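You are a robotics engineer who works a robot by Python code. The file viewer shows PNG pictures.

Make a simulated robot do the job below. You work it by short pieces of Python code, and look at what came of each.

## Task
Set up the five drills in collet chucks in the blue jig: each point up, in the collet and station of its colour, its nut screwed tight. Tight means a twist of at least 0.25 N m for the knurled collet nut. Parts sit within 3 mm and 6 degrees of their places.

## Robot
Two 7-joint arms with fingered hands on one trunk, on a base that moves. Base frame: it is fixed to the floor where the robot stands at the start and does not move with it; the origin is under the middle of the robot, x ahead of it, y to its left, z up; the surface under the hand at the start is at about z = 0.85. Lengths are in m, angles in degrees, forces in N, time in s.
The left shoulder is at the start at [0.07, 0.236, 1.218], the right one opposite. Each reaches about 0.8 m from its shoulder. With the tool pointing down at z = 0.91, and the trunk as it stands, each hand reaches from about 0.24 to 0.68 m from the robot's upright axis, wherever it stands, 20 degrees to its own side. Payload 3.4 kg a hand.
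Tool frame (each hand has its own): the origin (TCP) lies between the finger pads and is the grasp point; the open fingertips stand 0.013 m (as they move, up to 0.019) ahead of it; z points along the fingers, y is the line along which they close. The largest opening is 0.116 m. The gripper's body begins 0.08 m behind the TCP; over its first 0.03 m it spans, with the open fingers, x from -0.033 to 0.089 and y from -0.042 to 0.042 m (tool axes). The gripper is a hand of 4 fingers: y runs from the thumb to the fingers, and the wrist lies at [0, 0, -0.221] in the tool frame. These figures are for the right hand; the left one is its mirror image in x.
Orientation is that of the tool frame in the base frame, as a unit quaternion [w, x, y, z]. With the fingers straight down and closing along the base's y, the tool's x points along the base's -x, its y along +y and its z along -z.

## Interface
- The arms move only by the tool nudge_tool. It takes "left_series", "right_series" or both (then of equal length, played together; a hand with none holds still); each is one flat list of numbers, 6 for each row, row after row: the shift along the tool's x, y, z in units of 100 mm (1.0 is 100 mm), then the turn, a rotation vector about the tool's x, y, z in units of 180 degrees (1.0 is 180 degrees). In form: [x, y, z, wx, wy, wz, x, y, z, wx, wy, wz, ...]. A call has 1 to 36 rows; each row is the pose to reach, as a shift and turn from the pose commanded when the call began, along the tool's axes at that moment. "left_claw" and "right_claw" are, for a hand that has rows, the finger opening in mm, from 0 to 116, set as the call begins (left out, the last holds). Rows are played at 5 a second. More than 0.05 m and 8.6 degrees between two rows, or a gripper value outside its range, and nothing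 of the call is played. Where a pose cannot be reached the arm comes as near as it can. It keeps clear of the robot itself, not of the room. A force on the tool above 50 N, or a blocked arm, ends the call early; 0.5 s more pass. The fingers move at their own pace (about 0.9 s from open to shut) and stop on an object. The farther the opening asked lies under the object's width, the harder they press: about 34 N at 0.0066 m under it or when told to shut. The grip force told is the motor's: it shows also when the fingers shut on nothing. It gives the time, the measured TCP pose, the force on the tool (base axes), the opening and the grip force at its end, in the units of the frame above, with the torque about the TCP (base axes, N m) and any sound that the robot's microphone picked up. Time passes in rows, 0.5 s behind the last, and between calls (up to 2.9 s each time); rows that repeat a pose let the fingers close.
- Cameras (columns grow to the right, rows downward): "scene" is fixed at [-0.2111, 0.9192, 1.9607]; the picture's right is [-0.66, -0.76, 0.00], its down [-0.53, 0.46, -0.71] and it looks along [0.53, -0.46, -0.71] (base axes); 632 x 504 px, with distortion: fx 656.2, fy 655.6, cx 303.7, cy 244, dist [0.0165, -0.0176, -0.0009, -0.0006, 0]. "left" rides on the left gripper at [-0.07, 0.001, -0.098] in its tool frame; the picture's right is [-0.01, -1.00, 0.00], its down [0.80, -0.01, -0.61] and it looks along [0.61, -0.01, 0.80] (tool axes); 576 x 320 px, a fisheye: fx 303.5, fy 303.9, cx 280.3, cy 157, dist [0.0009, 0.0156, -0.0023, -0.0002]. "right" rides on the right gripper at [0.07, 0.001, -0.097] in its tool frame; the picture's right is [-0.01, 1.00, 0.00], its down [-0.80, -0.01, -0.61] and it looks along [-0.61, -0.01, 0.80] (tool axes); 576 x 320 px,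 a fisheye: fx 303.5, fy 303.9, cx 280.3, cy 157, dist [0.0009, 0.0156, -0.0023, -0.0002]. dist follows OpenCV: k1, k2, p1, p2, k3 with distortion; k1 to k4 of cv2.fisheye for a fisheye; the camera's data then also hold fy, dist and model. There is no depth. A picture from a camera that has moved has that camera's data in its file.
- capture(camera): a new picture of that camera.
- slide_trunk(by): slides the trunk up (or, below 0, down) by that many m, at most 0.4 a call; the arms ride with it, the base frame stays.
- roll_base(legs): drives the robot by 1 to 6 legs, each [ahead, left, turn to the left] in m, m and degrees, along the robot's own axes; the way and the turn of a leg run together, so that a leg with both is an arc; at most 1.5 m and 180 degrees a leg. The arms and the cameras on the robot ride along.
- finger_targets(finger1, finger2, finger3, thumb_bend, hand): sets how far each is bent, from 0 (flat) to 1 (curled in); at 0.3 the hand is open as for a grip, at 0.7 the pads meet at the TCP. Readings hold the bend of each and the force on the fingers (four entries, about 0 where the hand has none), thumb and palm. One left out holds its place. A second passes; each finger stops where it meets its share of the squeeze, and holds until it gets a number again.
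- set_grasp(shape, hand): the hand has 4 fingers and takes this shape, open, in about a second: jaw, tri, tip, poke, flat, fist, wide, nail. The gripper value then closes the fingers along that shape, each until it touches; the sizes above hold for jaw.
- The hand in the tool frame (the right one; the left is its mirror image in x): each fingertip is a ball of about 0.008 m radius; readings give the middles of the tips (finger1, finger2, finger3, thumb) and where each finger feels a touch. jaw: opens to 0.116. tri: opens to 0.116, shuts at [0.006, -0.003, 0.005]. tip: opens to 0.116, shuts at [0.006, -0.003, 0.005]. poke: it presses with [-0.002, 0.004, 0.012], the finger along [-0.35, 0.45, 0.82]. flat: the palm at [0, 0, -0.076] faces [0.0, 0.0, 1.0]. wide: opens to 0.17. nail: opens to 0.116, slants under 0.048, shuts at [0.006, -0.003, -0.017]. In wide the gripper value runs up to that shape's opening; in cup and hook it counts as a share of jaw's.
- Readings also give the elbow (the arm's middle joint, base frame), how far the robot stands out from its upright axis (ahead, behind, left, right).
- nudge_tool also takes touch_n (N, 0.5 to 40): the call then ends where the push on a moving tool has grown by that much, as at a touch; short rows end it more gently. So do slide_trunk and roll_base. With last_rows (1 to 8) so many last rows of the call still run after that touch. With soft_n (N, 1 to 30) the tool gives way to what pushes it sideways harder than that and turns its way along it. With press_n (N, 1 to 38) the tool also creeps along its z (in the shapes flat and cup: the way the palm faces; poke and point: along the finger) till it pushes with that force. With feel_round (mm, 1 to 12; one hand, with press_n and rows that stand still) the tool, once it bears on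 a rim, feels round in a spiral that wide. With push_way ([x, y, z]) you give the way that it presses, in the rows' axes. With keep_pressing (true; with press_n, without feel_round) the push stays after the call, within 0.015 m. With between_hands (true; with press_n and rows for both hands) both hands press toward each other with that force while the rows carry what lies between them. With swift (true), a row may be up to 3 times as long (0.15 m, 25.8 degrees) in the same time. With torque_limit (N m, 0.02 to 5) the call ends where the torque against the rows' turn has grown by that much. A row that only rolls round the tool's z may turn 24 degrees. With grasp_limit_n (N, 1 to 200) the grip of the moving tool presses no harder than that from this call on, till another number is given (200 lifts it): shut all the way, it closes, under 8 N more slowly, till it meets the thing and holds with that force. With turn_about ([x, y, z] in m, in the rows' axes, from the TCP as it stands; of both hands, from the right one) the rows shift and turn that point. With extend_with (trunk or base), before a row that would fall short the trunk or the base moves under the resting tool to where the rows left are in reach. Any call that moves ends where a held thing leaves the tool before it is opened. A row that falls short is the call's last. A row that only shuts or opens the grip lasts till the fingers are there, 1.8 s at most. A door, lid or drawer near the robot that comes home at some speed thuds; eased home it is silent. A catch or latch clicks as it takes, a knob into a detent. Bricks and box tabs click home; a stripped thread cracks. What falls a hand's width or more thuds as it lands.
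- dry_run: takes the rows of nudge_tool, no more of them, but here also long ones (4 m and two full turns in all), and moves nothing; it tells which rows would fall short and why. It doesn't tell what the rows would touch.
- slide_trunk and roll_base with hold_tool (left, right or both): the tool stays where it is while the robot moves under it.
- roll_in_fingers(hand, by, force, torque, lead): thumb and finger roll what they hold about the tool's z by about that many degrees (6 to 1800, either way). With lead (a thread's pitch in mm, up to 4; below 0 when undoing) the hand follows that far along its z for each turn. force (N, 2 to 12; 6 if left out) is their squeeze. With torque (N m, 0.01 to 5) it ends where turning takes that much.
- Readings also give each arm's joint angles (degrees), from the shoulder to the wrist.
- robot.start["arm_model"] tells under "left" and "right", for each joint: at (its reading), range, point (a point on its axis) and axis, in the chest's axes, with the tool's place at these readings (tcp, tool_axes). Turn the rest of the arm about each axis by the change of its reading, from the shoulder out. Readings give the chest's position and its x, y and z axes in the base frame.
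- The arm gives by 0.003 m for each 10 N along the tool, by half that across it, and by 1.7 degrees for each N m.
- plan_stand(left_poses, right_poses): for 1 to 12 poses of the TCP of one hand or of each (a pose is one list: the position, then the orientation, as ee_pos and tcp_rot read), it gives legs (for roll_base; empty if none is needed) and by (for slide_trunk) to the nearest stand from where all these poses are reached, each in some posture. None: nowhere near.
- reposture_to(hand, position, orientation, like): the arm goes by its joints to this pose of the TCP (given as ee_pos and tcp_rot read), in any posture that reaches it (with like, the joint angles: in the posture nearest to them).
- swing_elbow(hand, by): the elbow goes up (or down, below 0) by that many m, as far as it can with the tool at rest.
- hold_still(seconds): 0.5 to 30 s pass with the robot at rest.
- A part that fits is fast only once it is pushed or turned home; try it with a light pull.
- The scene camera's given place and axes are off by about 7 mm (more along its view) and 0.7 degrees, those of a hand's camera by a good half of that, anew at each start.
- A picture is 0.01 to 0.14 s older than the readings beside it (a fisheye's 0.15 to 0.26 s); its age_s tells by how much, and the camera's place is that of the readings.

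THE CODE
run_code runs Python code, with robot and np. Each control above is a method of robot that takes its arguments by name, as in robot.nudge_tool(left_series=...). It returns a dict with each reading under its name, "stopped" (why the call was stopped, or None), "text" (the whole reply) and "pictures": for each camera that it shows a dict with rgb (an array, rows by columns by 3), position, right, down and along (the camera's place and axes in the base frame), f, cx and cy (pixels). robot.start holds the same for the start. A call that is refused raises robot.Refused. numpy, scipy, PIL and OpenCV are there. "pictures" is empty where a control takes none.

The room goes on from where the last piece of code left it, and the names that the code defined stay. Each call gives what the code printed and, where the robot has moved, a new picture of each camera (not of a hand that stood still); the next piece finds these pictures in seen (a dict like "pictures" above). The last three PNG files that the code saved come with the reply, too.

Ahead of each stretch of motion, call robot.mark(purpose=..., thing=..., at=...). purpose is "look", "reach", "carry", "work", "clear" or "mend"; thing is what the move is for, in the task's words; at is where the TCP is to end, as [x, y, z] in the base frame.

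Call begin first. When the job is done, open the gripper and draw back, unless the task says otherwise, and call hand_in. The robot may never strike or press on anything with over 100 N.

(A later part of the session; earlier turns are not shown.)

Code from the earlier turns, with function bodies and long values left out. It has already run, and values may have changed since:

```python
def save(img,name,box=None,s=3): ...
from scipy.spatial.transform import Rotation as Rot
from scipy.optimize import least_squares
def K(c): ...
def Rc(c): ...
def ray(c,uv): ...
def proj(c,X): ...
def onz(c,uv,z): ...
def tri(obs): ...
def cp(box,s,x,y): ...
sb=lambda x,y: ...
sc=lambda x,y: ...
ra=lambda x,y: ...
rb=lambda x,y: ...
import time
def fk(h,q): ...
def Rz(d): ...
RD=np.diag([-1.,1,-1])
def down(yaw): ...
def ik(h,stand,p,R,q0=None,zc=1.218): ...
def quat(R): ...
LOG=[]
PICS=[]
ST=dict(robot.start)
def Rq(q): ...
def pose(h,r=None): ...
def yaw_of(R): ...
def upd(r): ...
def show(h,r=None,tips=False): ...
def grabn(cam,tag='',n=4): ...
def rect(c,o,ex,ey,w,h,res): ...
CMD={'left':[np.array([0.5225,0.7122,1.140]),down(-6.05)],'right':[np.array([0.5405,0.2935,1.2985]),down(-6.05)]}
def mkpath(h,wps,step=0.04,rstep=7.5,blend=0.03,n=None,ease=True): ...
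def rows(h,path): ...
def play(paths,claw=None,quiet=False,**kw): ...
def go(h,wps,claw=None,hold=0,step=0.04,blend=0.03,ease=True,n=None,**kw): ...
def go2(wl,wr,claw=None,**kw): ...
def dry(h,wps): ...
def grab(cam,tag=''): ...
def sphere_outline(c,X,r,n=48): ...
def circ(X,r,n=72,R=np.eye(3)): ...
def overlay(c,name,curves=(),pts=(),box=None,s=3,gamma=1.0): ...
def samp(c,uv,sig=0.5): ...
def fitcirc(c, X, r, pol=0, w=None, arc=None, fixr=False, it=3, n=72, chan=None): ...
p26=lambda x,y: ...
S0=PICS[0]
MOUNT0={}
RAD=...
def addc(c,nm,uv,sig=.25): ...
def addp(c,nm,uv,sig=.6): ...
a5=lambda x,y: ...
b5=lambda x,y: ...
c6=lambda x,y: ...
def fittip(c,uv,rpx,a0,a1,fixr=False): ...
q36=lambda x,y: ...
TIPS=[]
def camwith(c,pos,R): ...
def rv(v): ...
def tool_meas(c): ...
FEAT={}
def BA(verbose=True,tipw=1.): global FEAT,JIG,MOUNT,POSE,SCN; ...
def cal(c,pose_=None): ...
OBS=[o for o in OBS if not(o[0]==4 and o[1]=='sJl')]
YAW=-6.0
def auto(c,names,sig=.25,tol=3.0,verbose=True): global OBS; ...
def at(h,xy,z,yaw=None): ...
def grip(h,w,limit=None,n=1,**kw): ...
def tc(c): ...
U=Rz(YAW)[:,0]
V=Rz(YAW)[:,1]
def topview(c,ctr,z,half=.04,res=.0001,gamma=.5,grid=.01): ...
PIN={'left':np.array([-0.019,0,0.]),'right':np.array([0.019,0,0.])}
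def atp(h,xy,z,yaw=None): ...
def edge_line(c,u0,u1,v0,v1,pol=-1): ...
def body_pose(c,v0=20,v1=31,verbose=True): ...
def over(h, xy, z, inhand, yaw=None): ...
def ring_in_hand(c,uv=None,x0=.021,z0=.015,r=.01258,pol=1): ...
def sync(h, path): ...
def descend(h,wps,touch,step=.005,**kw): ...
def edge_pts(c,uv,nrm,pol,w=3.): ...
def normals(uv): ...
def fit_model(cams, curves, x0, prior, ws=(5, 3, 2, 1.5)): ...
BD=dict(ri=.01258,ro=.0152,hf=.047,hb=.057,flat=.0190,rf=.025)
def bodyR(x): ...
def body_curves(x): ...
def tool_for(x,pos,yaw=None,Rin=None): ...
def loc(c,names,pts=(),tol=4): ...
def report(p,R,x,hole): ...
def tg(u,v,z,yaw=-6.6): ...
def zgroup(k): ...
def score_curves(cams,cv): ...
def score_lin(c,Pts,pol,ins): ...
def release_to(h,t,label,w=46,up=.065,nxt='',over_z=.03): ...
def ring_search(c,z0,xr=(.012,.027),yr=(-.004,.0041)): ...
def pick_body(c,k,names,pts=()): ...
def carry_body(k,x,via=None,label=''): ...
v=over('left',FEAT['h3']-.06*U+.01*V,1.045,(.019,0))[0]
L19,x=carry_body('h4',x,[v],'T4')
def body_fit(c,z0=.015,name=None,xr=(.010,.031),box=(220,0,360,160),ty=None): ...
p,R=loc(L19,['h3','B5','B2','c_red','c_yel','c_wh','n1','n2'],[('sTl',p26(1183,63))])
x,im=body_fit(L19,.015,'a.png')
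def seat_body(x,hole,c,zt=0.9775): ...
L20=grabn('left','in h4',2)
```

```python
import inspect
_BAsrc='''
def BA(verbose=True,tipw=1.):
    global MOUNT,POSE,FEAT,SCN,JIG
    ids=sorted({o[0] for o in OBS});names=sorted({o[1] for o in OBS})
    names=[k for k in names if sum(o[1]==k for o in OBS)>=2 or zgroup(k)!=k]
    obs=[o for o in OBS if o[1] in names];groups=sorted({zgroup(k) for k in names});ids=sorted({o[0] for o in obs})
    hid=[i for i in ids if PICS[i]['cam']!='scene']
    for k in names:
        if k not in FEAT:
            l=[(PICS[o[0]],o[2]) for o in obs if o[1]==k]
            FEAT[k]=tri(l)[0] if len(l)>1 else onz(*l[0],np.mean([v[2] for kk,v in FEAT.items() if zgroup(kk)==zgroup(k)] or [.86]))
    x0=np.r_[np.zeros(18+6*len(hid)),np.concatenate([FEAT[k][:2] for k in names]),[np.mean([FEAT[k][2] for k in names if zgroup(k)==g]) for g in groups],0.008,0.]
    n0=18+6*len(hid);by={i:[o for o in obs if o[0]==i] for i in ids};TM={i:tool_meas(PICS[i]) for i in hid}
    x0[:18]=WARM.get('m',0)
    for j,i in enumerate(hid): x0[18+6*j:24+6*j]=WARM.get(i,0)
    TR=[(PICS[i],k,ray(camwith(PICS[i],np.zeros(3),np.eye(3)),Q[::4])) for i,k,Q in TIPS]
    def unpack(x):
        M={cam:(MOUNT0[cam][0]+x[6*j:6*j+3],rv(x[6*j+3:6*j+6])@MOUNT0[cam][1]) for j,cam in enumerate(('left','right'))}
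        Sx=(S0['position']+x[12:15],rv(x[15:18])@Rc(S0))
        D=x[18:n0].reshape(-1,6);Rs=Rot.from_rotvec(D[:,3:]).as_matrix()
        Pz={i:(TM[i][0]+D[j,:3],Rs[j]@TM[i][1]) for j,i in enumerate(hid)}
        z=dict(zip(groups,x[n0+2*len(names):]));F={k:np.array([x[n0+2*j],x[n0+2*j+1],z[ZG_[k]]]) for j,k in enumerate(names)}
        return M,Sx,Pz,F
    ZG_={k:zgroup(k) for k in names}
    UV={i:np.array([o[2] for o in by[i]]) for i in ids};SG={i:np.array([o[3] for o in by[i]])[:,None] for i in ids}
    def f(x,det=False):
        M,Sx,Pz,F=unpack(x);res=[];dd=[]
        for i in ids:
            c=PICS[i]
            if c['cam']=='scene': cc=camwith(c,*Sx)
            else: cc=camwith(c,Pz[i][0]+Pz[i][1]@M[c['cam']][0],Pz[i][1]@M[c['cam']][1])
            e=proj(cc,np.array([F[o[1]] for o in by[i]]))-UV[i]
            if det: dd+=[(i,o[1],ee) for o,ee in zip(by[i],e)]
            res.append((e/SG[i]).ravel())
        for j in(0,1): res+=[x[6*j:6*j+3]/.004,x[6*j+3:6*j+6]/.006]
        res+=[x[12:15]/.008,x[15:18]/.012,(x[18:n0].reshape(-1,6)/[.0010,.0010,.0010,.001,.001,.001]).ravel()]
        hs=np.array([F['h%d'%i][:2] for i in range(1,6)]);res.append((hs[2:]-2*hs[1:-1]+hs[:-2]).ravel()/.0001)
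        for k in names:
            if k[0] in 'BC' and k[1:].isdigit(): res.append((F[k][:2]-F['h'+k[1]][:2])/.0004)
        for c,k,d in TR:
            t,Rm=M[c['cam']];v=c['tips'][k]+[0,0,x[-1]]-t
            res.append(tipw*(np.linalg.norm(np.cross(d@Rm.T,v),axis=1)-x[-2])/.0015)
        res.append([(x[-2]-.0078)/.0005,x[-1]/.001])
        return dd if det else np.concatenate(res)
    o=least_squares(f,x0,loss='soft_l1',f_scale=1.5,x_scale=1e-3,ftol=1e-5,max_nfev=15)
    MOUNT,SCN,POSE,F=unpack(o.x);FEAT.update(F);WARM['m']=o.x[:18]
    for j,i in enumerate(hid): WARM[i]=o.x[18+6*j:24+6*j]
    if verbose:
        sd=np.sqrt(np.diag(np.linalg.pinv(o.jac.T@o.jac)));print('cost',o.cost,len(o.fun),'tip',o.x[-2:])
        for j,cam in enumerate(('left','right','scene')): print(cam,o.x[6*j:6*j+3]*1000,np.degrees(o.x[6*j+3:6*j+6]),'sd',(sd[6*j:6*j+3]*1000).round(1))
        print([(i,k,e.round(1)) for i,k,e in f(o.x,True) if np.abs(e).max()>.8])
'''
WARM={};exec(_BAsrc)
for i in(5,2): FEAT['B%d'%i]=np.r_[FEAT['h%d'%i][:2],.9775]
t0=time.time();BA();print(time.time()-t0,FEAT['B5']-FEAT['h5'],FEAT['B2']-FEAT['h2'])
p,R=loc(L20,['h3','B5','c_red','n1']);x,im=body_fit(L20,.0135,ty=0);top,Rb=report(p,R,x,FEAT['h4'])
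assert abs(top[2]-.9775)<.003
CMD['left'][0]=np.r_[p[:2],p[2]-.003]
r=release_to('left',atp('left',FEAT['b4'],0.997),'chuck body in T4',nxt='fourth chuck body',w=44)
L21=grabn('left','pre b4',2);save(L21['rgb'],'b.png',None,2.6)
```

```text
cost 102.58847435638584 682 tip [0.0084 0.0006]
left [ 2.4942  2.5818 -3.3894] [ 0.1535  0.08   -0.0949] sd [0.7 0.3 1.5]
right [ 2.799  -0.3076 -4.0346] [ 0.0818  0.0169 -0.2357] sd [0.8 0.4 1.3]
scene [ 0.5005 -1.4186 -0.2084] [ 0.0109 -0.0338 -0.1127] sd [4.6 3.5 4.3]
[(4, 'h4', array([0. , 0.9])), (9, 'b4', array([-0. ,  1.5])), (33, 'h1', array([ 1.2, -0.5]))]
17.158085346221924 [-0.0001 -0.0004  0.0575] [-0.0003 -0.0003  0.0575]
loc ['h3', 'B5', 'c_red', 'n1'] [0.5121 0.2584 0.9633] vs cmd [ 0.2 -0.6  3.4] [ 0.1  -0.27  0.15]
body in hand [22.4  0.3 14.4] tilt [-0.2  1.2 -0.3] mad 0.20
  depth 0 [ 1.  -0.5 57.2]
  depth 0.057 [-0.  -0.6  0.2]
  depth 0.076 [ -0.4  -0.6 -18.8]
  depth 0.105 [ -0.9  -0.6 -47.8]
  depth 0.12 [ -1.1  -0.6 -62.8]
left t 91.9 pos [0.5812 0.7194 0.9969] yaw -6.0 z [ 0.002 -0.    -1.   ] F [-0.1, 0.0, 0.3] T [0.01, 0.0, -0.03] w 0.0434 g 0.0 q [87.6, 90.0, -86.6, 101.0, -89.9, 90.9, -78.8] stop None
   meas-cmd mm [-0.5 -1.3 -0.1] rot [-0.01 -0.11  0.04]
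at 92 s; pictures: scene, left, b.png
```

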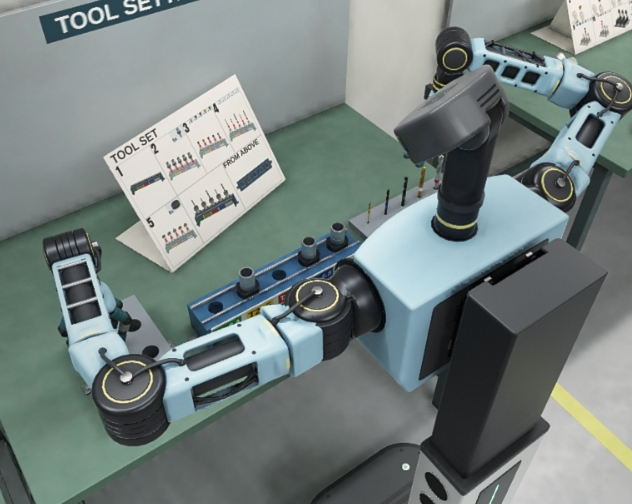

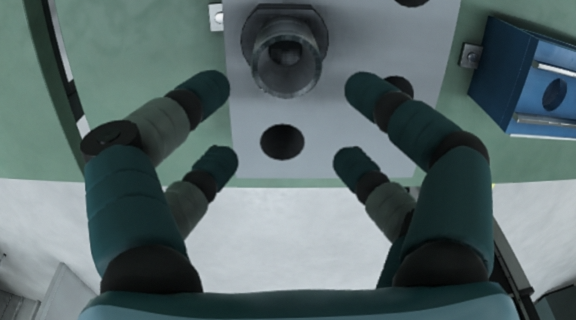

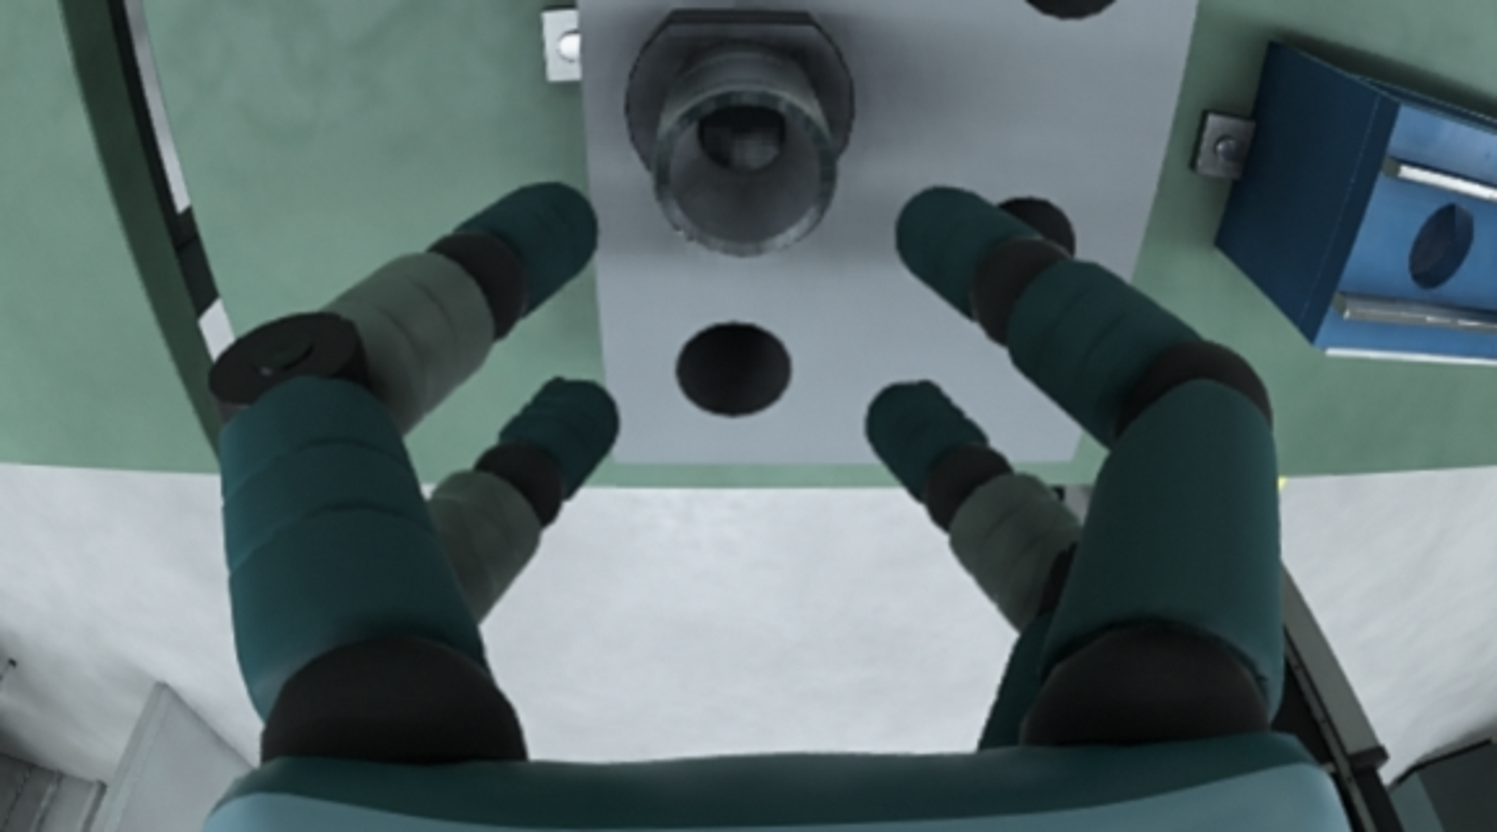

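```python
exec(_BAsrc.replace("o=least_squares(f,x0,loss='soft_l1',f_scale=1.5,x_scale=1e-3,ftol=1e-5,max_nfev=15)","o=gn(f,x0,n0,len(hid))"))
from types import SimpleNamespace
def gn(f,x,n0,nh,it=8):
    x=x.copy();r=f(x);n=len(x)
    def jac(x,r):
        J=np.zeros((len(r),n))
        for k in range(n):
            d=x.copy();d[k]+=1e-6;J[:,k]=(f(d)-r)/1e-6
        return J
    for outer in range(2):
        J=jac(x,r)
        for i in range(it):
            w=(1+(r/1.5)**2)**-.25
            dx=np.linalg.lstsq(J*w[:,None],-r*w,rcond=1e-9)[0];x+=dx;r=f(x)
            if np.abs(dx).max()<1e-5: break
    w=(1+(r/1.5)**2)**-.25
    return SimpleNamespace(x=x,fun=r,jac=J*w[:,None],cost=float(np.sum(2.25*(np.sqrt(1+(r/1.5)**2)-1))))
OBS=[o for o in OBS if not(o[0]==L19['id'] and o[1]=='h1')]
t0=time.time();BA();print(time.time()-t0)
def loc(c,names,pts=(),tol=4,verbose=False):
    POSE.pop(c['id'],None)
    def solve():
        ob=[o for o in OBS if o[0]==c['id']];p0,R0_=tool_meas(c)
        if not ob: return p0,R0_
        def f(x):
            cc=cal(c,(p0+x[:3],rv(x[3:])@R0_))
            return np.r_[((proj(cc,np.array([FEAT[o[1]] for o in ob]))-np.array([o[2] for o in ob]))/np.array([o[3] for o in ob])[:,None]).ravel(),x/.001]
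        x=least_squares(f,np.zeros(6),loss='soft_l1',f_scale=1.5,x_scale=1e-3).x;return p0+x[:3],rv(x[3:])@R0_
    for k,uv in pts:
        if not any(o[0]==c['id'] and o[1]==k for o in OBS): addp(c,k,uv)
    o=auto(c,names,tol=tol,verbose=False);POSE[c['id']]=solve()
    o=auto(c,names,tol=2.5,verbose=verbose);POSE[c['id']]=solve();p,R=POSE[c['id']]
    print('loc',list(o),p,'vs cmd',((p-c['cp'])*1000).round(1),np.degrees(Rot.from_matrix(R@c['cR'].T).as_rotvec()).round(2));return p,R
for c in PICS:
    if c['tag'] in('grip b2 pinch','grip b1','around b5','grip b5'): print(c['tag'],ring_search(c,.015))
```

```text
cost 53.68463967705253 694 tip [0.008  0.0004]
left [ 1.5776  3.6959 -3.6065] [ 0.3467  0.5488 -0.2447] sd [0.6 0.3 1.3]
right [ 3.8334  0.1007 -6.0145] [ 0.2032 -0.0207 -0.338 ] sd [0.7 0.4 1.2]
scene [-0.6807  1.0107 -4.4733] [-0.0934 -0.2141 -0.2107] sd [4.3 3.3 4.1]
[(0, 'b1', array([-0.1,  1. ]))]
2.6491477489471436
grip b2 pinch (array([ 0.0203, -0.0005,  0.0166]), 0.11944328257256712)
grip b1 (array([0.0181, 0.0014, 0.015 ]), 0.14289610113860612)
grip b1 (array([0.0181, 0.0013, 0.015 ]), 0.16267744129316591)
grip b1 (array([0.0177, 0.0013, 0.0151]), 0.16005380594902296)
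around b5 (array([ 0.0181, -0.0005,  0.0157]), 0.1752399478920758)
grip b5 (array([0.0196, 0.0002, 0.0161]), 0.20350179730343718)
at 92 s; pictures: none, as the robot has not moved
```

```python
def ring_search(c,z0,xr=(.012,.027),yr=(-.004,.0041)):
    cc=tc(c);best=None
    for xx in np.arange(xr[0],xr[1],.0005):
        for yy in np.arange(*yr,.0005):
            X=np.array([xx,yy,z0]);s=score_curves([cc],[(0,circ(X,BD['ri'],40),0,X),(0,circ(X,BD['ro'],40),0,X)])
            if best is None or s>best[0]: best=(s,X)
    def cur(x):
        x=np.r_[x,z0];t=np.radians(np.linspace(110,250,24));return [(0,circ(x,BD['ri'],60),0,x),(0,x+BD['ro']*np.c_[np.cos(t),np.sin(t),0*t],0,x)]
    x,mad,cv=fit_model([cc],cur,best[1][:2],[.005,.005],(1.5,1.5));return np.r_[x,z0],mad
def pick_body(c,k,names,pts=()):
    p,R=loc(c,names,pts);CMD['left'][0]=p.copy()
    x,mad=ring_search(c,.9707-p[2]);b=p+R@RD.T@x;print('body',b,FEAT[k],mad)
    t=atp('left',b,0.956);robot.mark(purpose='reach',thing='chuck body',at=list(t[0]))
    go('left',[t],step=.025,claw=39,hold=1)
    c2=grabn('left','around '+k,2);x,mad=ring_search(c2,.015);print('in hand',x*1000,mad)
    d=Rz(YAW)@np.r_[x[0]-.0185,x[1],0];assert np.linalg.norm(d)<.004
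    p,R=CMD['left'];r=play({'left':[(p+d,R)]*9},{'left':0},grasp_limit_n=14);show('left',tips=True);print(r.get('left_touch'))
    CMD['left'][0]=atp('left',b,0.956)[0]
    c3=grabn('left','grip '+k,2);x,mad=ring_search(c3,.015);print('gripped',x*1000,mad);return x
PIN['left']=np.array([-0.0187,0,0.])
FEAT['k5']=np.r_[FEAT['b5'][:2],FEAT['k2'][2]]
x=pick_body(L21,'b4',['b4','k5','h1'],[('blkB',p26(1075,460)),('blkC',p26(615,463))])
assert min(ST['left_finger forces'][0],ST['left_finger forces'][4])>5
def carry_body(k,x,via=None,label='',lift=.092):
    p,R=CMD['left'];t=over('left',FEAT[k],1.034,(x[0],x[1]))
    robot.mark(purpose='carry',thing='chuck body to station '+label,at=list(t[0]))
    w=[(p+[0,0,lift],R,.022 if lift<.1 else .06)]+[(v,R,.035) for v in (via or [])]+[t]
    d=dry('left',w);assert d.startswith('every row'),d
    r=go('left',w,step=.034,hold=1);show('left',tips=True)
    c=grabn('left','over '+k,2);xx,im=body_fit(c,.0145,'a.png');return c,xx
v=over('left',FEAT['h3'],1.105,(.019,0))[0]
L22,x=carry_body('h3',x,[v],'T3',lift=.149)
FEAT['B4']=np.r_[FEAT['h4'][:2],FEAT['B5'][2]]
p,R=loc(L22,['h1','B2','B4','B5']);top,Rb=report(p,R,x,FEAT['h3'])
```

```text
loc ['b4', 'k5', 'h1'] [0.5806 0.7208 0.9949] vs cmd [-1.1  0.1 -2.1] [-0.03  0.12  0.05]
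body [0.6008 0.7187 0.9707] [0.6007 0.7187 0.9707] 0.3036378971987924
left t 93.1 pos [0.5837 0.7195 0.9552] yaw -6.0 z [ 0.     0.002 -1.   ] F [-0.2, -0.1, -0.1] T [0.01, 0.0, 0.0] w 0.0383 g 0.1 q [83.4, 89.2, -89.2, 100.0, -91.1, 84.2, -79.0] stop None
   meas-cmd mm [ 1.5 -1.2 -0.8] rot [ 0.11 -0.01  0.04]
in hand [19.5567 -0.3149 15.    ] 0.1571242861974912
left t 95.6 pos [0.5841 0.7187 0.9548] yaw -6.1 z [ 0.     0.002 -1.   ] F [0.8, -1.4, 0.8] T [0.03, 0.01, -0.04] w 0.0173 g 8.3 q [83.3, 88.9, -89.2, 99.7, -91.1, 84.1, -79.1] stop None
   meas-cmd mm [ 0.9 -1.6 -1.2] rot [ 0.11 -0.01 -0.07]
left t 95.6 pos [0.5841 0.7187 0.9548] yaw -6.1 z [ 0.     0.002 -1.   ] F [0.8, -1.4, 0.8] T [0.03, 0.01, -0.04] w 0.0173 g 8.3 q [83.3, 88.9, -89.2, 99.7, -91.1, 84.1, -79.1] stop None
   tips [[-0.0188, 0.0225, 0.0055], [0.019, 0.0049, 0.0038], [0.0193, -0.0062, 0.0037], [-0.0193, -0.0212, 0.0043]] ff [7.2, 0.1, 0.0, 0.0, 8.0, 0.0] bend [0.61, 0.71, 0.71, 0.61]
[[-0.0165, 0.016, 0.0047], None, None, [-0.0168, -0.0152, 0.0039]]
gripped [16.0236  0.1308 15.    ] 0.08142647681778215
left t 101.4 pos [0.5293 0.3354 1.0358] yaw -5.8 z [-0.002  0.002 -1.   ] F [-0.8, -0.1, -6.5] T [0.04, 0.1, -0.01] w 0.0158 g 13.7 q [93.4, 38.4, -84.7, 116.5, -84.3, 95.4, -11.4] stop None
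   meas-cmd mm [ 3.9 -0.9  1.8] rot [0.12 0.11 0.16]
left t 101.4 pos [0.5293 0.3354 1.0358] yaw -5.8 z [-0.002  0.002 -1.   ] F [-0.8, -0.1, -6.5] T [0.04, 0.1, -0.01] w 0.0158 g 13.7 q [93.4, 38.4, -84.7, 116.5, -84.3, 95.4, -11.4] stop None
   tips [[-0.0193, 0.021, 0.0048], [0.019, 0.0049, 0.0038], [0.0193, -0.0062, 0.0037], [-0.018, -0.02, 0.0047]] ff [12.2, 0.1, 0.1, 0.0, 12.2, 0.1] bend [0.61, 0.72, 0.71, 0.62]
body in hand [14.5  0.3 15.1] tilt [ 0.1 -5.1 -1.7] mad 0.18
loc ['h1', 'B2', 'B4', 'B5'] [0.5279 0.3351 1.0352] vs cmd [ 2.5 -1.1  1.2] [-0.04  0.23  0.09]
  depth 0 [  1.2  -0.6 129.6]
  depth 0.057 [ 6.  -0.7 72.8]
  depth 0.076 [ 7.7 -0.7 53.9]
  depth 0.105 [10.1 -0.8 25. ]
  depth 0.12 [11.4 -0.8 10.1]
at 101 s; pictures: scene, left, a.png
```

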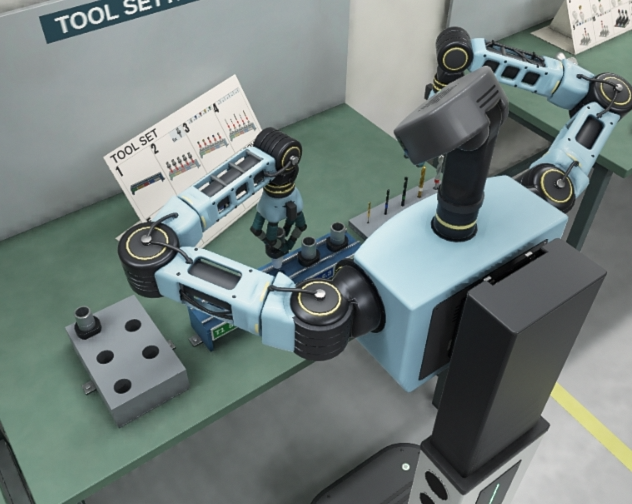

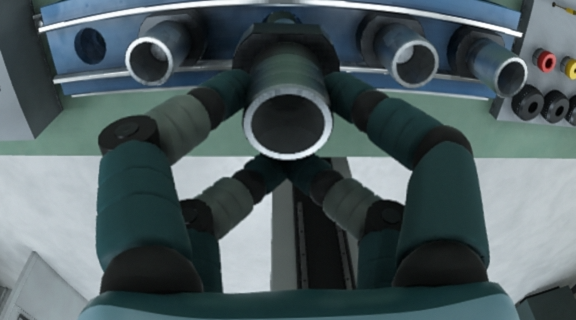

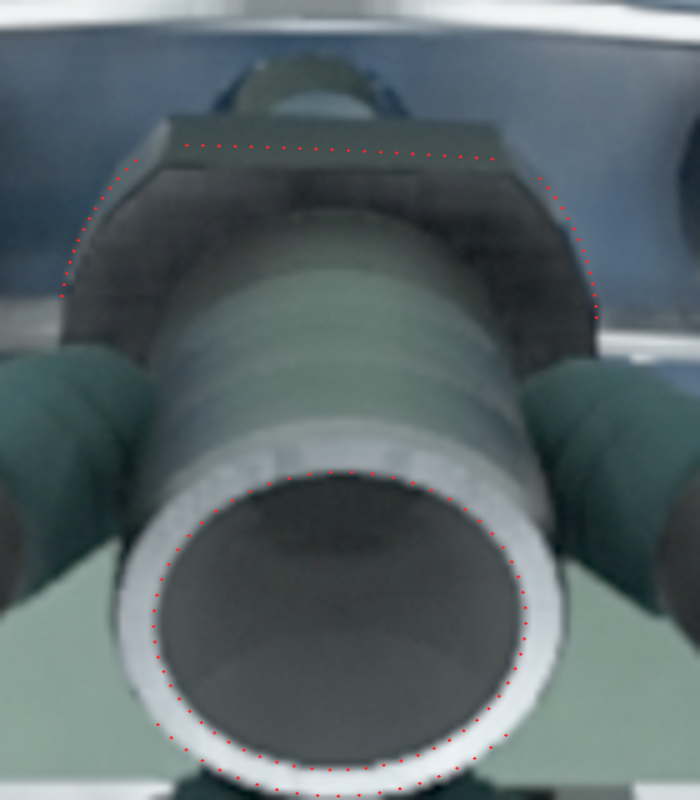

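```python
def body_fit(c,z0=.015,name=None,xr=(.010,.031),box=(220,0,360,160),ty=None):
    cc=tc(c);X,_=ring_search(c,z0,xr);best=None
    t0=(X[0]-.0188)*550 if ty is None else ty
    def cur(x):
        o=[(a,b,0,d) for a,b,_,d in body_curves(x)];o.append((0,o[2][1]+bodyR(x)@[0,0,BD['hf']-BD['hb']],0,x[:3]));return o
    for t_ in np.arange(t0-1.5,t0+1.51,.2):
      for yw in(-3,-1.5,0,1.5,3):
        x0=np.r_[X,0,t_,yw];cv=cur(x0);s=np.sqrt(score_lin(cc,cv[2][1],0,X))+np.sqrt(score_lin(cc,cv[-1][1],0,X))
        if best is None or s>best[0]: best=(s,x0)
    x,mad,cv=fit_model([cc],cur,best[1],[.005,.003,.0003,3,5,3],(1.5,1.5,1.5))
    print('body in hand',(x[:3]*1000).round(1),'tilt',x[3:].round(1),'mad %.2f'%mad)
    return x,overlay(c,name,cv,box=box,s=5,gamma=.6)
BD['flat']=.0191
x,im=body_fit(L22,.0145,'a.png');top,Rb=report(p,R,x,FEAT['h3'])
```

```text
body in hand [13.9  0.3 14.1] tilt [-0.1 -3.7 -2. ] mad 0.12
  depth 0 [  0.5  -0.7 128.6]
  depth 0.057 [ 4.  -1.  71.7]
  depth 0.076 [ 5.1 -1.1 52.7]
  depth 0.105 [ 6.8 -1.2 23.8]
  depth 0.12 [ 7.7 -1.3  8.8]
at 101 s; pictures: a.png
```

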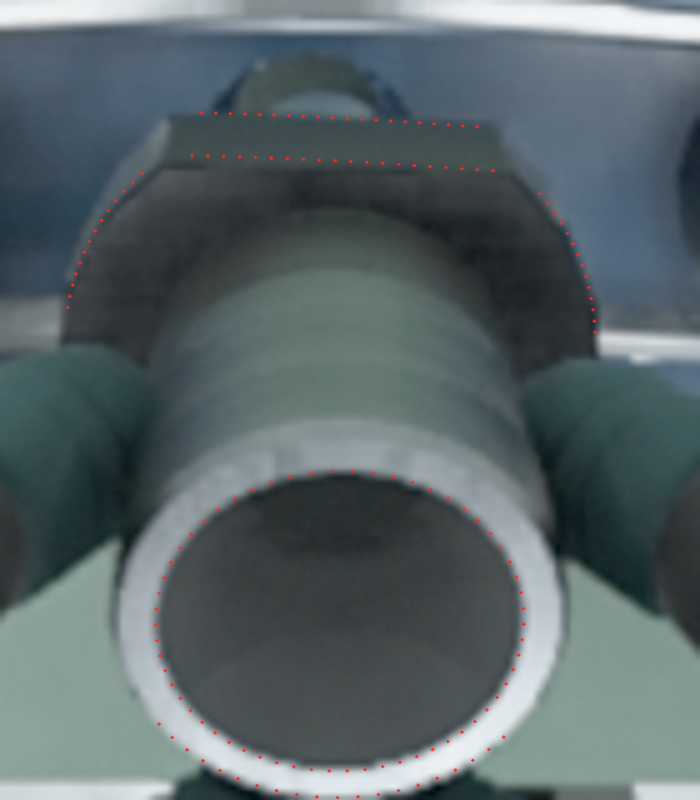

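```python
E=onz(tc(L22),cp((220,0),5,322,91),x[2]-.105);print(E*1000)
F_=onz(tc(L22),cp((220,0),5,333,119),x[2]-.057);print(F_*1000)
ty1=-np.degrees((E[0]-.009-x[0])/.105);ty2=-np.degrees((F_[0]-.0195-x[0])/.057);print(ty1,ty2)
x[4]=(ty1+ty2)/2;x[5]=0;x[3]=0
top,Rb=report(p,R,x,FEAT['h3'])
assert abs(ty1-ty2)<1.2
r=seat_body(x,FEAT['h3'],L22);show('left',tips=True)
L23=grabn('left','in h3',2)
```

```text
[ 28.9774   0.0374 -90.9299]
[ 36.1243  -0.0845 -42.9299]
-3.3198808640535584 -2.745064290794797
  depth 0 [  0.5  -0.7 128.6]
  depth 0.057 [ 3.3 -0.7 71.7]
  depth 0.076 [ 4.3 -0.8 52.7]
  depth 0.105 [ 5.7 -0.8 23.7]
  depth 0.12 [ 6.4 -0.8  8.7]
left t 102.7 pos [0.5219 0.3359 0.9882] yaw -5.8 z [-0.002  0.004 -1.   ] F [-0.1, 0.3, -6.0] T [-0.01, 0.04, 0.0] w 0.0157 g 14.3 q [88.7, 39.1, -88.6, 118.7, -90.5, 91.0, -10.3] stop None
   meas-cmd mm [-0.7 -0.6 -0.3] rot [0.23 0.1  0.25]
left t 104.3 pos [0.5263 0.3359 0.9626] yaw -6.0 z [ 0.  0. -1.] F [1.9, -0.6, 2.6] T [-0.01, -0.01, -0.03] w 0.0157 g 13.8 q [86.9, 39.1, -91.7, 117.7, -94.0, 87.8, -11.2] stop None
   meas-cmd mm [ 0.1 -0.1  3.1] rot [0.   0.   0.13]
left t 104.3 pos [0.5263 0.3359 0.9626] yaw -6.0 z [ 0.  0. -1.] F [1.9, -0.6, 2.6] T [-0.01, -0.01, -0.03] w 0.0157 g 13.8 q [86.9, 39.1, -91.7, 117.7, -94.0, 87.8, -11.2] stop None
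   tips [[-0.0193, 0.021, 0.0048], [0.019, 0.0049, 0.0038], [0.0193, -0.0062, 0.0037], [-0.0194, -0.0198, 0.0046]] ff [13.7, 0.1, 0.0, 0.0, 14.0, 0.1] bend [0.61, 0.72, 0.71, 0.62]
at 104 s; pictures: scene, left
```

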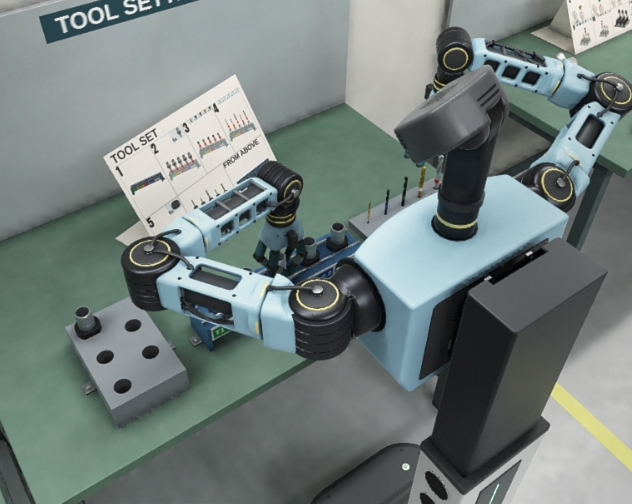

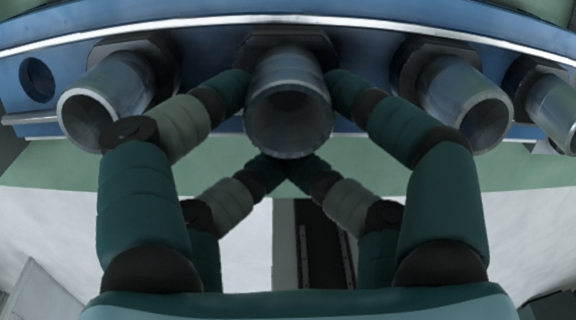

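```python
p,R=loc(L23,['h1','B2','B4']);x,im=body_fit(L23,.0145,ty=0);top,Rb=report(p,R,x,FEAT['h3'])
assert abs(top[2]-.9775)<.003
CMD['left'][0]=np.r_[p[:2],p[2]-.003]
r=release_to('left',atp('left',FEAT['b3'],0.997),'chuck body in T3',nxt='fifth chuck body',w=44)
L24=grabn('left','pre b3',2)
FEAT['k4']=np.r_[FEAT['b4'][:2],FEAT['k2'][2]]
p,R=loc(L24,['b3','k4','k1']);print(ring_search(L24,.9707-p[2]))
```

```text
loc ['h1', 'B2', 'B4'] [0.5249 0.3369 0.9632] vs cmd [-1.3  0.9  3.7] [0.   0.06 0.08]
body in hand [15.2  0.  14.7] tilt [-0.5 -0.7  1.2] mad 0.15
  depth 0 [-1.3  0.5 57.2]
  depth 0.057 [-0.7  0.   0.2]
  depth 0.076 [ -0.5  -0.1 -18.8]
  depth 0.105 [ -0.2  -0.4 -47.8]
  depth 0.12 [ -0.   -0.5 -62.8]
left t 111.2 pos [0.6614 0.7129 0.9957] yaw -5.8 z [ 0.  0. -1.] F [0.0, 0.4, -0.4] T [0.01, 0.02, -0.03] w 0.0431 g 0.0 q [85.6, 72.6, -83.4, 79.4, -91.8, 92.1, -83.1] stop None
   meas-cmd mm [-0.7  0.1 -1.3] rot [0.   0.   0.16]
loc ['b3', 'k4', 'k1'] [0.6625 0.7136 0.9956] vs cmd [ 0.3  0.8 -1.4] [-0.08  0.02  0.12]
(array([ 0.0182, -0.0009, -0.0249]), 0.2502366289132509)
at 111 s; pictures: scene, left
```

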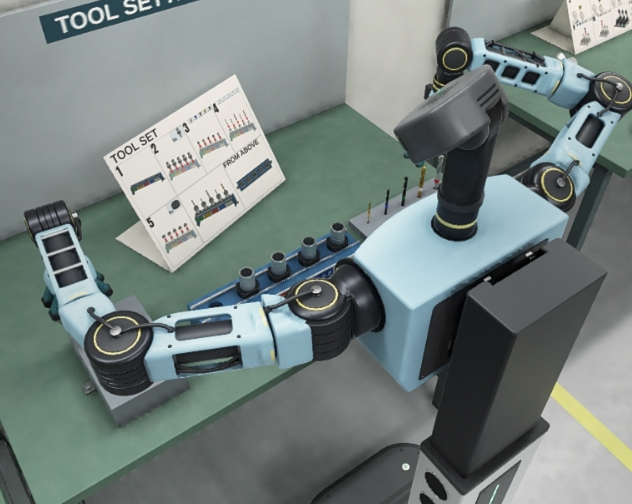

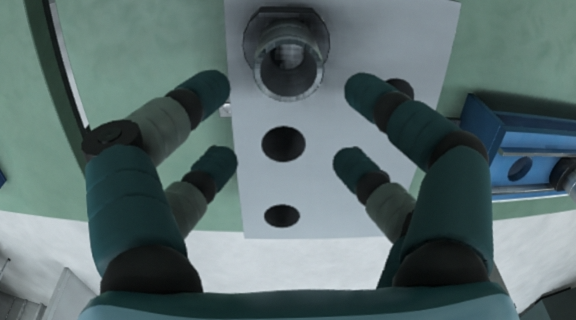

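```python
CMD['left'][0]=p.copy();x,mad=ring_search(L24,.9707-p[2]);b=p+R@RD.T@x;print(b,FEAT['b3'])
t=atp('left',b,0.956);robot.mark(purpose='reach',thing='fifth chuck body',at=list(t[0]))
go('left',[t],step=.025,claw=39,hold=1)
L25=grabn('left','around b3',2);x,mad=ring_search(L25,.015);print('in hand',x*1000,mad)
overlay(L25,'a.png',[proj(tc(L25),circ(x,BD['ri'])),proj(tc(L25),circ(x,BD['ro']))],box=(220,0,360,160),s=5,gamma=.6);
```

```text
[0.6804 0.7108 0.9707] [0.6807 0.7108 0.9707]
left t 112.5 pos [0.6623 0.7113 0.9558] yaw -5.8 z [ 0.  0. -1.] F [0.0, 0.7, 0.8] T [0.01, -0.02, -0.02] w 0.0398 g 0.1 q [81.2, 72.1, -84.7, 78.9, -92.1, 86.4, -83.2] stop None
   meas-cmd mm [ 0.5 -1.5 -0.2] rot [0.   0.   0.16]
in hand [18.2538  0.4966 15.    ] 0.10971919065476163
at 112 s; pictures: scene, left, a.png
```

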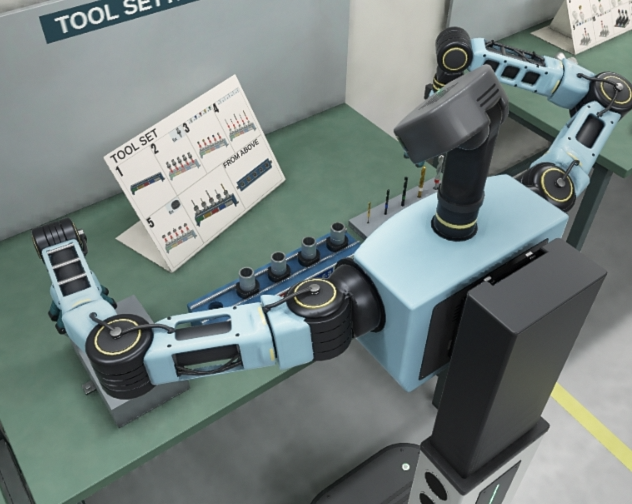

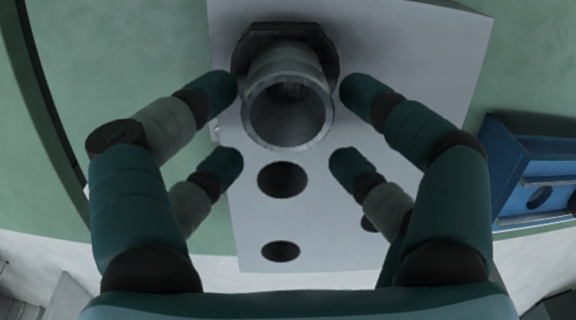

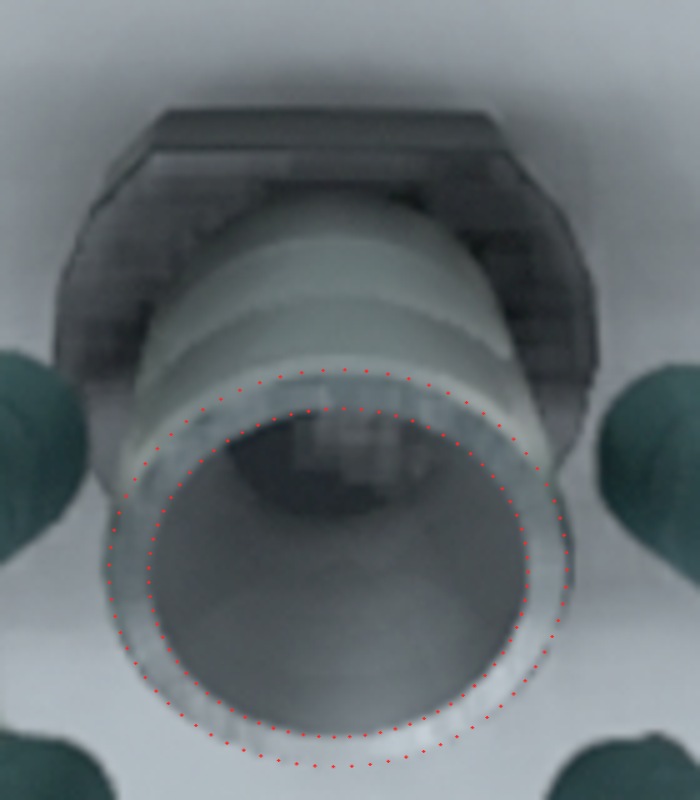

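```python
d=Rz(YAW)@np.r_[x[0]-.0186,x[1],0]
p,R=CMD['left'];r=play({'left':[(p+d,R)]*9},{'left':0},grasp_limit_n=14);show('left',tips=True)
assert min(ST['left_finger forces'][0],ST['left_finger forces'][4])>5
CMD['left'][0]=atp('left',b,0.956)[0]
x,mad=ring_search(grabn('left','grip b3',2),.015);print(x)
L26,x=carry_body('h1',x,None,'T1')
FEAT['B3']=np.r_[FEAT['h3'][:2],FEAT['B5'][2]]
p,R=loc(L26,['B2','B3','B4','k1','k2','k5']);top,Rb=report(p,R,x,FEAT['h1'])
```

```text
left t 115.1 pos [0.6622 0.7116 0.9556] yaw -6.0 z [-0.002  0.    -1.   ] F [0.4, -0.1, 0.1] T [-0.02, 0.04, 0.0] w 0.0173 g 6.6 q [81.2, 72.2, -84.7, 79.0, -92.1, 86.4, -83.2] stop None
   meas-cmd mm [ 0.7 -1.7 -0.4] rot [0.01 0.11 0.04]
left t 115.1 pos [0.6622 0.7116 0.9556] yaw -6.0 z [-0.002  0.    -1.   ] F [0.4, -0.1, 0.1] T [-0.02, 0.04, 0.0] w 0.0173 g 6.6 q [81.2, 72.2, -84.7, 79.0, -92.1, 86.4, -83.2] stop None
   tips [[-0.0185, 0.0213, 0.0032], [0.018, 0.0049, 0.0049], [0.0186, -0.0068, 0.0045], [-0.0179, -0.0208, 0.0035]] ff [7.3, 0.1, 0.0, 0.0, 7.1, 0.0] bend [0.61, 0.71, 0.71, 0.6]
[0.0172 0.0005 0.015 ]
left t 116.4 pos [0.6638 0.7126 1.0103] yaw -5.8 z [ 0.  0. -1.] F [0.0, -0.6, -1.1] T [-0.01, 0.03, 0.01] w 0.0031 g 0.2 q [86.9, 72.3, -82.6, 79.2, -91.7, 94.1, -83.2] stop stopped in row 5 (left hand): the held thing left the tool; the commanded pose is now the measured one
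   meas-cmd mm [123.8 221.4 -23.7] rot [0.   0.   0.16]
left t 116.4 pos [0.6638 0.7126 1.0103] yaw -5.8 z [ 0.  0. -1.] F [0.0, -0.6, -1.1] T [-0.01, 0.03, 0.01] w 0.0031 g 0.2 q [86.9, 72.3, -82.6, 79.2, -91.7, 94.1, -83.2] stop stopped in row 5 (left hand): the held thing left the tool; the commanded pose is now the measured one
   tips [[-0.0188, 0.0109, 0.0042], [0.0197, 0.0064, 0.0057], [0.0187, -0.007, 0.0063], [-0.0177, -0.0117, 0.0055]] ff [0.0, 0.0, 0.1, 0.0, 0.0, 0.1] bend [0.68, 0.7, 0.7, 0.67]
body in hand [19.7  0.4 13.7] tilt [0.  1.8 4.1] mad 0.15
loc ['k1', 'k2'] [0.6611 0.7115 1.0104] vs cmd [121.1 220.3 -23.6] [-0.15  0.02  0.17]
  depth 0 [ 99.9 231.7 103.4]
  depth 0.057 [ 98.1 231.5  46.4]
  depth 0.076 [ 97.4 231.4  27.4]
  depth 0.105 [ 96.5 231.3  -1.6]
  depth 0.12 [ 96.  231.2 -16.6]
at 116 s; pictures: scene, left, a.png
```

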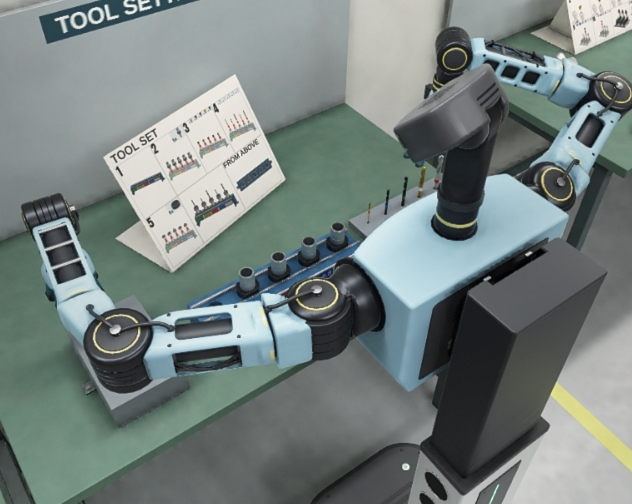

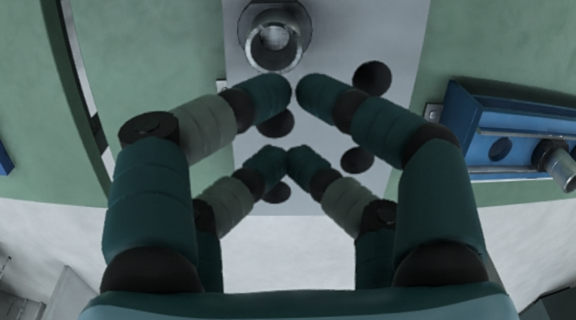

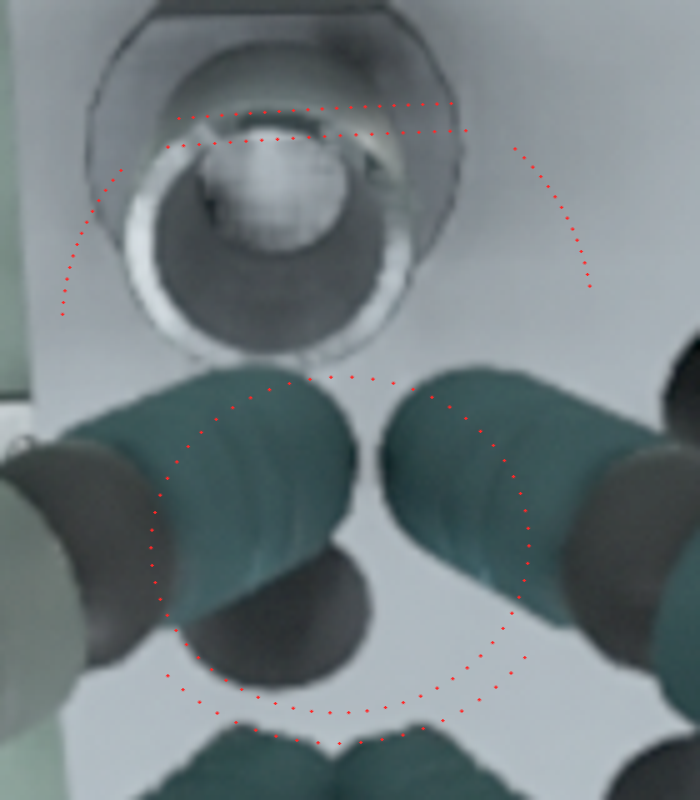

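```python
OBS=[o for o in OBS if o[0]!=L26['id']]
print(LOG[-1]['text'][:400])
CMD['left']=[pose('left')[0],down(YAW)]
L27=grabn('left','re b3',1);print(tool_meas(L26)[0],tool_meas(L27)[0],L27['age_s'])
save(L27['rgb'],'a.png',(190,0,440,230),4)
```

```text
t: 116.4
left_ee_pos: [0.6638, 0.7126, 1.0103]
left_tcp_rot: [0.0, 0.051, 0.999, 0.0]
left_force: [0.0, -0.6, -1.1]
left_ft_torque: [-0.01, 0.03, 0.01]
left_gripper_width: 0.0031
left_grasp_force: 0.2
left_shape: tri
left_bend: [0.68, 0.7, 0.7, 0.67]
left_finger forces: [0.0, 0.0, 0.1, 0.0, 0.0, 0.1]
left_fingertips: [[-0.0188, 0.0109, 0.0042], [0.0197, 0.0064, 0.0057], [0.0187, -0.007, 0.0063], [
[0.6622 0.7101 1.0101] [0.6622 0.7101 1.0101] 0.214
at 116 s; pictures: a.png
```

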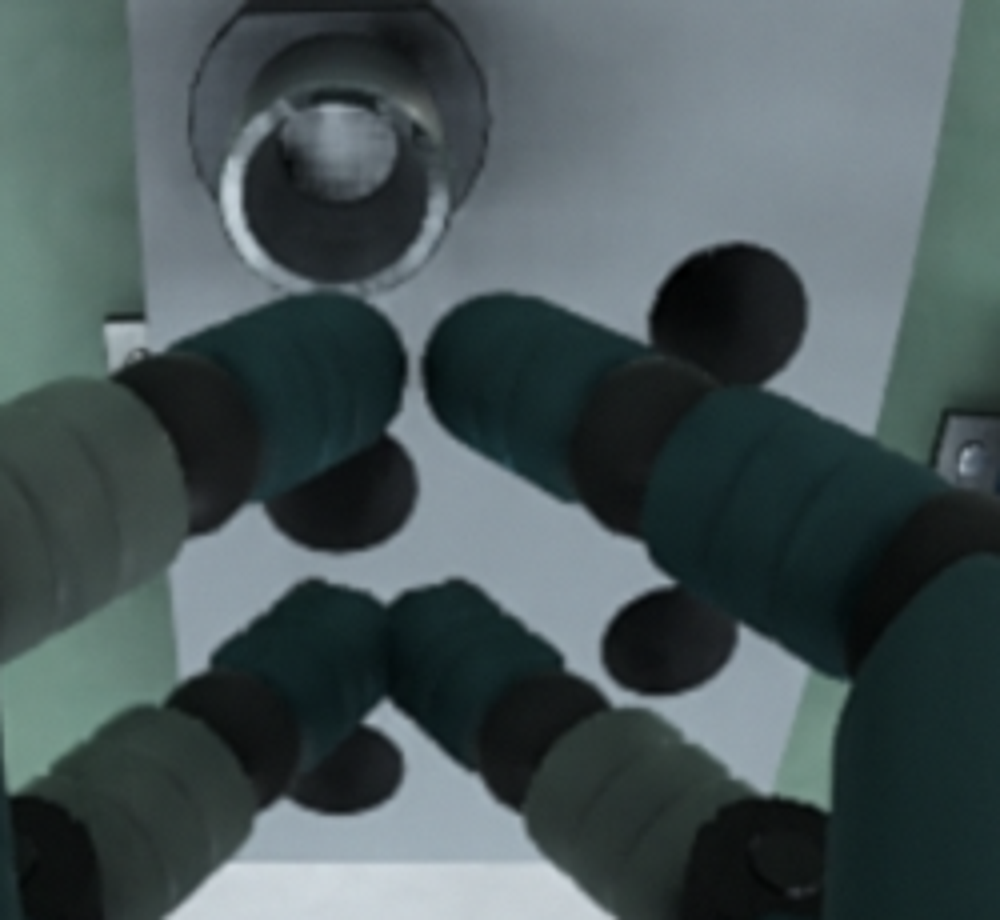

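```python
t=atp('left',b,0.997);robot.mark(purpose='mend',thing='fifth chuck body',at=list(atp('left',b,0.955)[0]))
CMD['left'][0]=(pose('left')[0]+tool_meas(L27)[0])/2
r=go('left',[t],claw=42,n=3,hold=2)
L28=grabn('left','pre b3',2);p,R=loc(L28,['b3','k4','k5']);x,mad=ring_search(L28,.9707-p[2]);print(x,p+R@RD.T@x,b)
x2,_=body_fit(L28,.9707-p[2],'a.png',ty=0)
```

```text
left t 117.6 pos [0.6622 0.7152 0.9965] yaw -5.8 z [ 0.002 -0.    -1.   ] F [1.1, -0.2, 0.8] T [0.02, 0.0, 0.01] w 0.042 g 0.0 q [85.2, 72.9, -83.1, 79.6, -91.8, 91.8, -83.3] stop None
   meas-cmd mm [ 0.4  2.4 -0.5] rot [-0.01 -0.11  0.16]
loc ['b3', 'k4', 'k5'] [0.6618 0.7141 0.9956] vs cmd [-0.   1.3 -1.4] [0.01 0.04 0.19]
[ 0.019  -0.0014 -0.0249] [0.6805 0.7108 0.9707] [0.6804 0.7108 0.9707]
body in hand [ 19.3  -1.4 -24. ] tilt [ 0.2 -0.2  2. ] mad 0.15
at 118 s; pictures: scene, left, a.png
```

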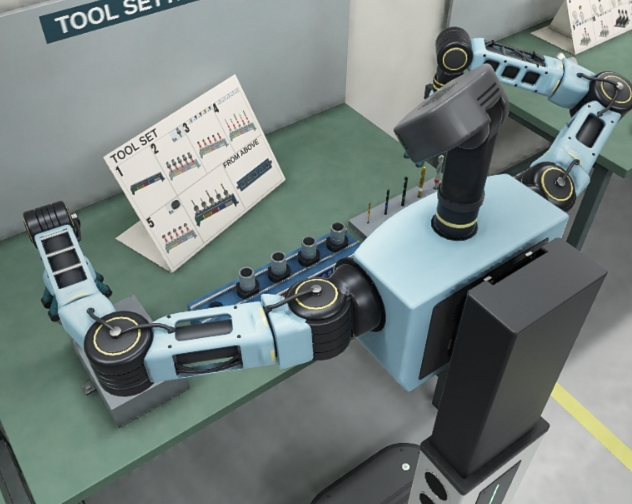

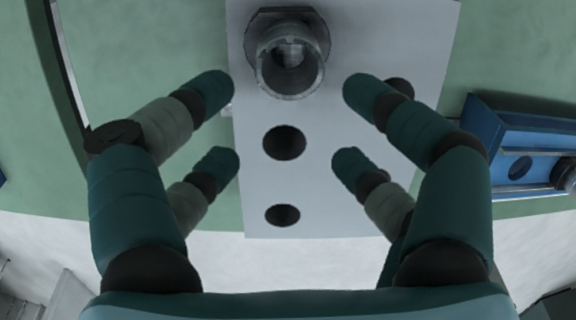

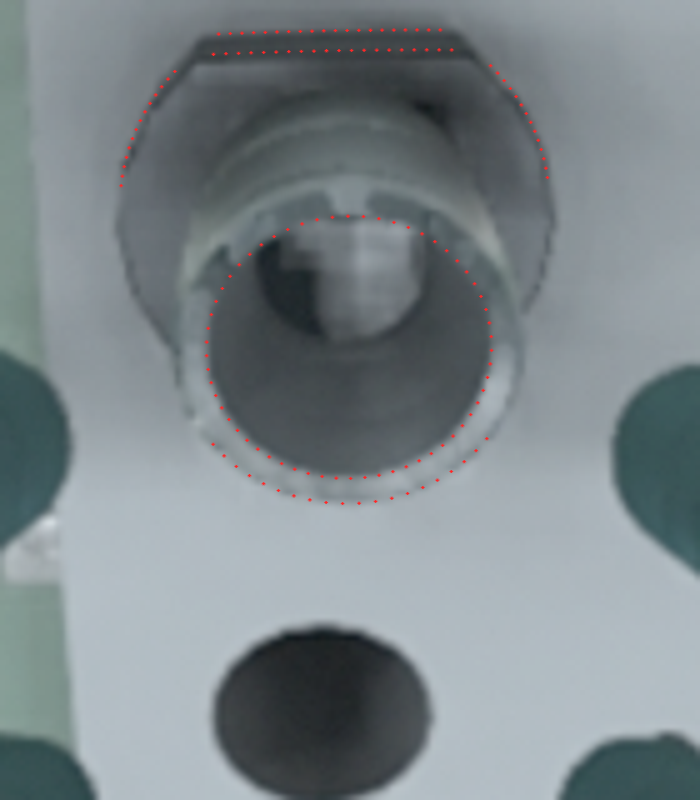

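```python
CMD['left'][0]=p.copy();t=atp('left',b,0.955)
go('left',[(t[0]+.0003*V,t[1])],step=.025,claw=38)
r=play({'left':[tuple(CMD['left'])]*13},{'left':0},grasp_limit_n=19);show('left',tips=True);print(r.get('left_touch'))
x,mad=ring_search(grabn('left','grip b3',2),.016);print(x)
```

```text
left t 119.1 pos [0.6613 0.7115 0.9541] yaw -5.8 z [ 0.002 -0.    -1.   ] F [-0.5, -0.1, 0.3] T [0.0, -0.02, 0.0] w 0.0381 g 0.1 q [80.6, 72.5, -84.4, 79.4, -92.2, 85.9, -83.0] stop None
   meas-cmd mm [-0.6 -1.6 -0.9] rot [-0.01 -0.11  0.16]
left t 122.2 pos [0.6611 0.7117 0.9539] yaw -6.0 z [ 0.  0. -1.] F [1.1, -0.7, 0.2] T [0.05, 0.02, -0.06] w 0.0195 g 19.4 q [80.6, 72.5, -84.5, 79.5, -92.2, 86.0, -83.0] stop None
   meas-cmd mm [-0.8 -1.4 -1.1] rot [0.   0.   0.04]
left t 122.2 pos [0.6611 0.7117 0.9539] yaw -6.0 z [ 0.  0. -1.] F [1.1, -0.7, 0.2] T [0.05, 0.02, -0.06] w 0.0195 g 19.4 q [80.6, 72.5, -84.5, 79.5, -92.2, 86.0, -83.0] stop None
   tips [[-0.019, 0.0223, 0.0045], [0.0189, 0.0071, 0.0027], [0.019, -0.0035, 0.0018], [-0.0185, -0.019, 0.0032]] ff [16.1, 0.0, 0.0, 0.0, 17.2, 0.0] bend [0.6, 0.71, 0.73, 0.61]
[[-0.0178, 0.0168, 0.0039], None, None, [-0.0197, -0.0144, 0.0041]]
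[0.0189 0.0012 0.016 ]
at 122 s; pictures: scene, left
```

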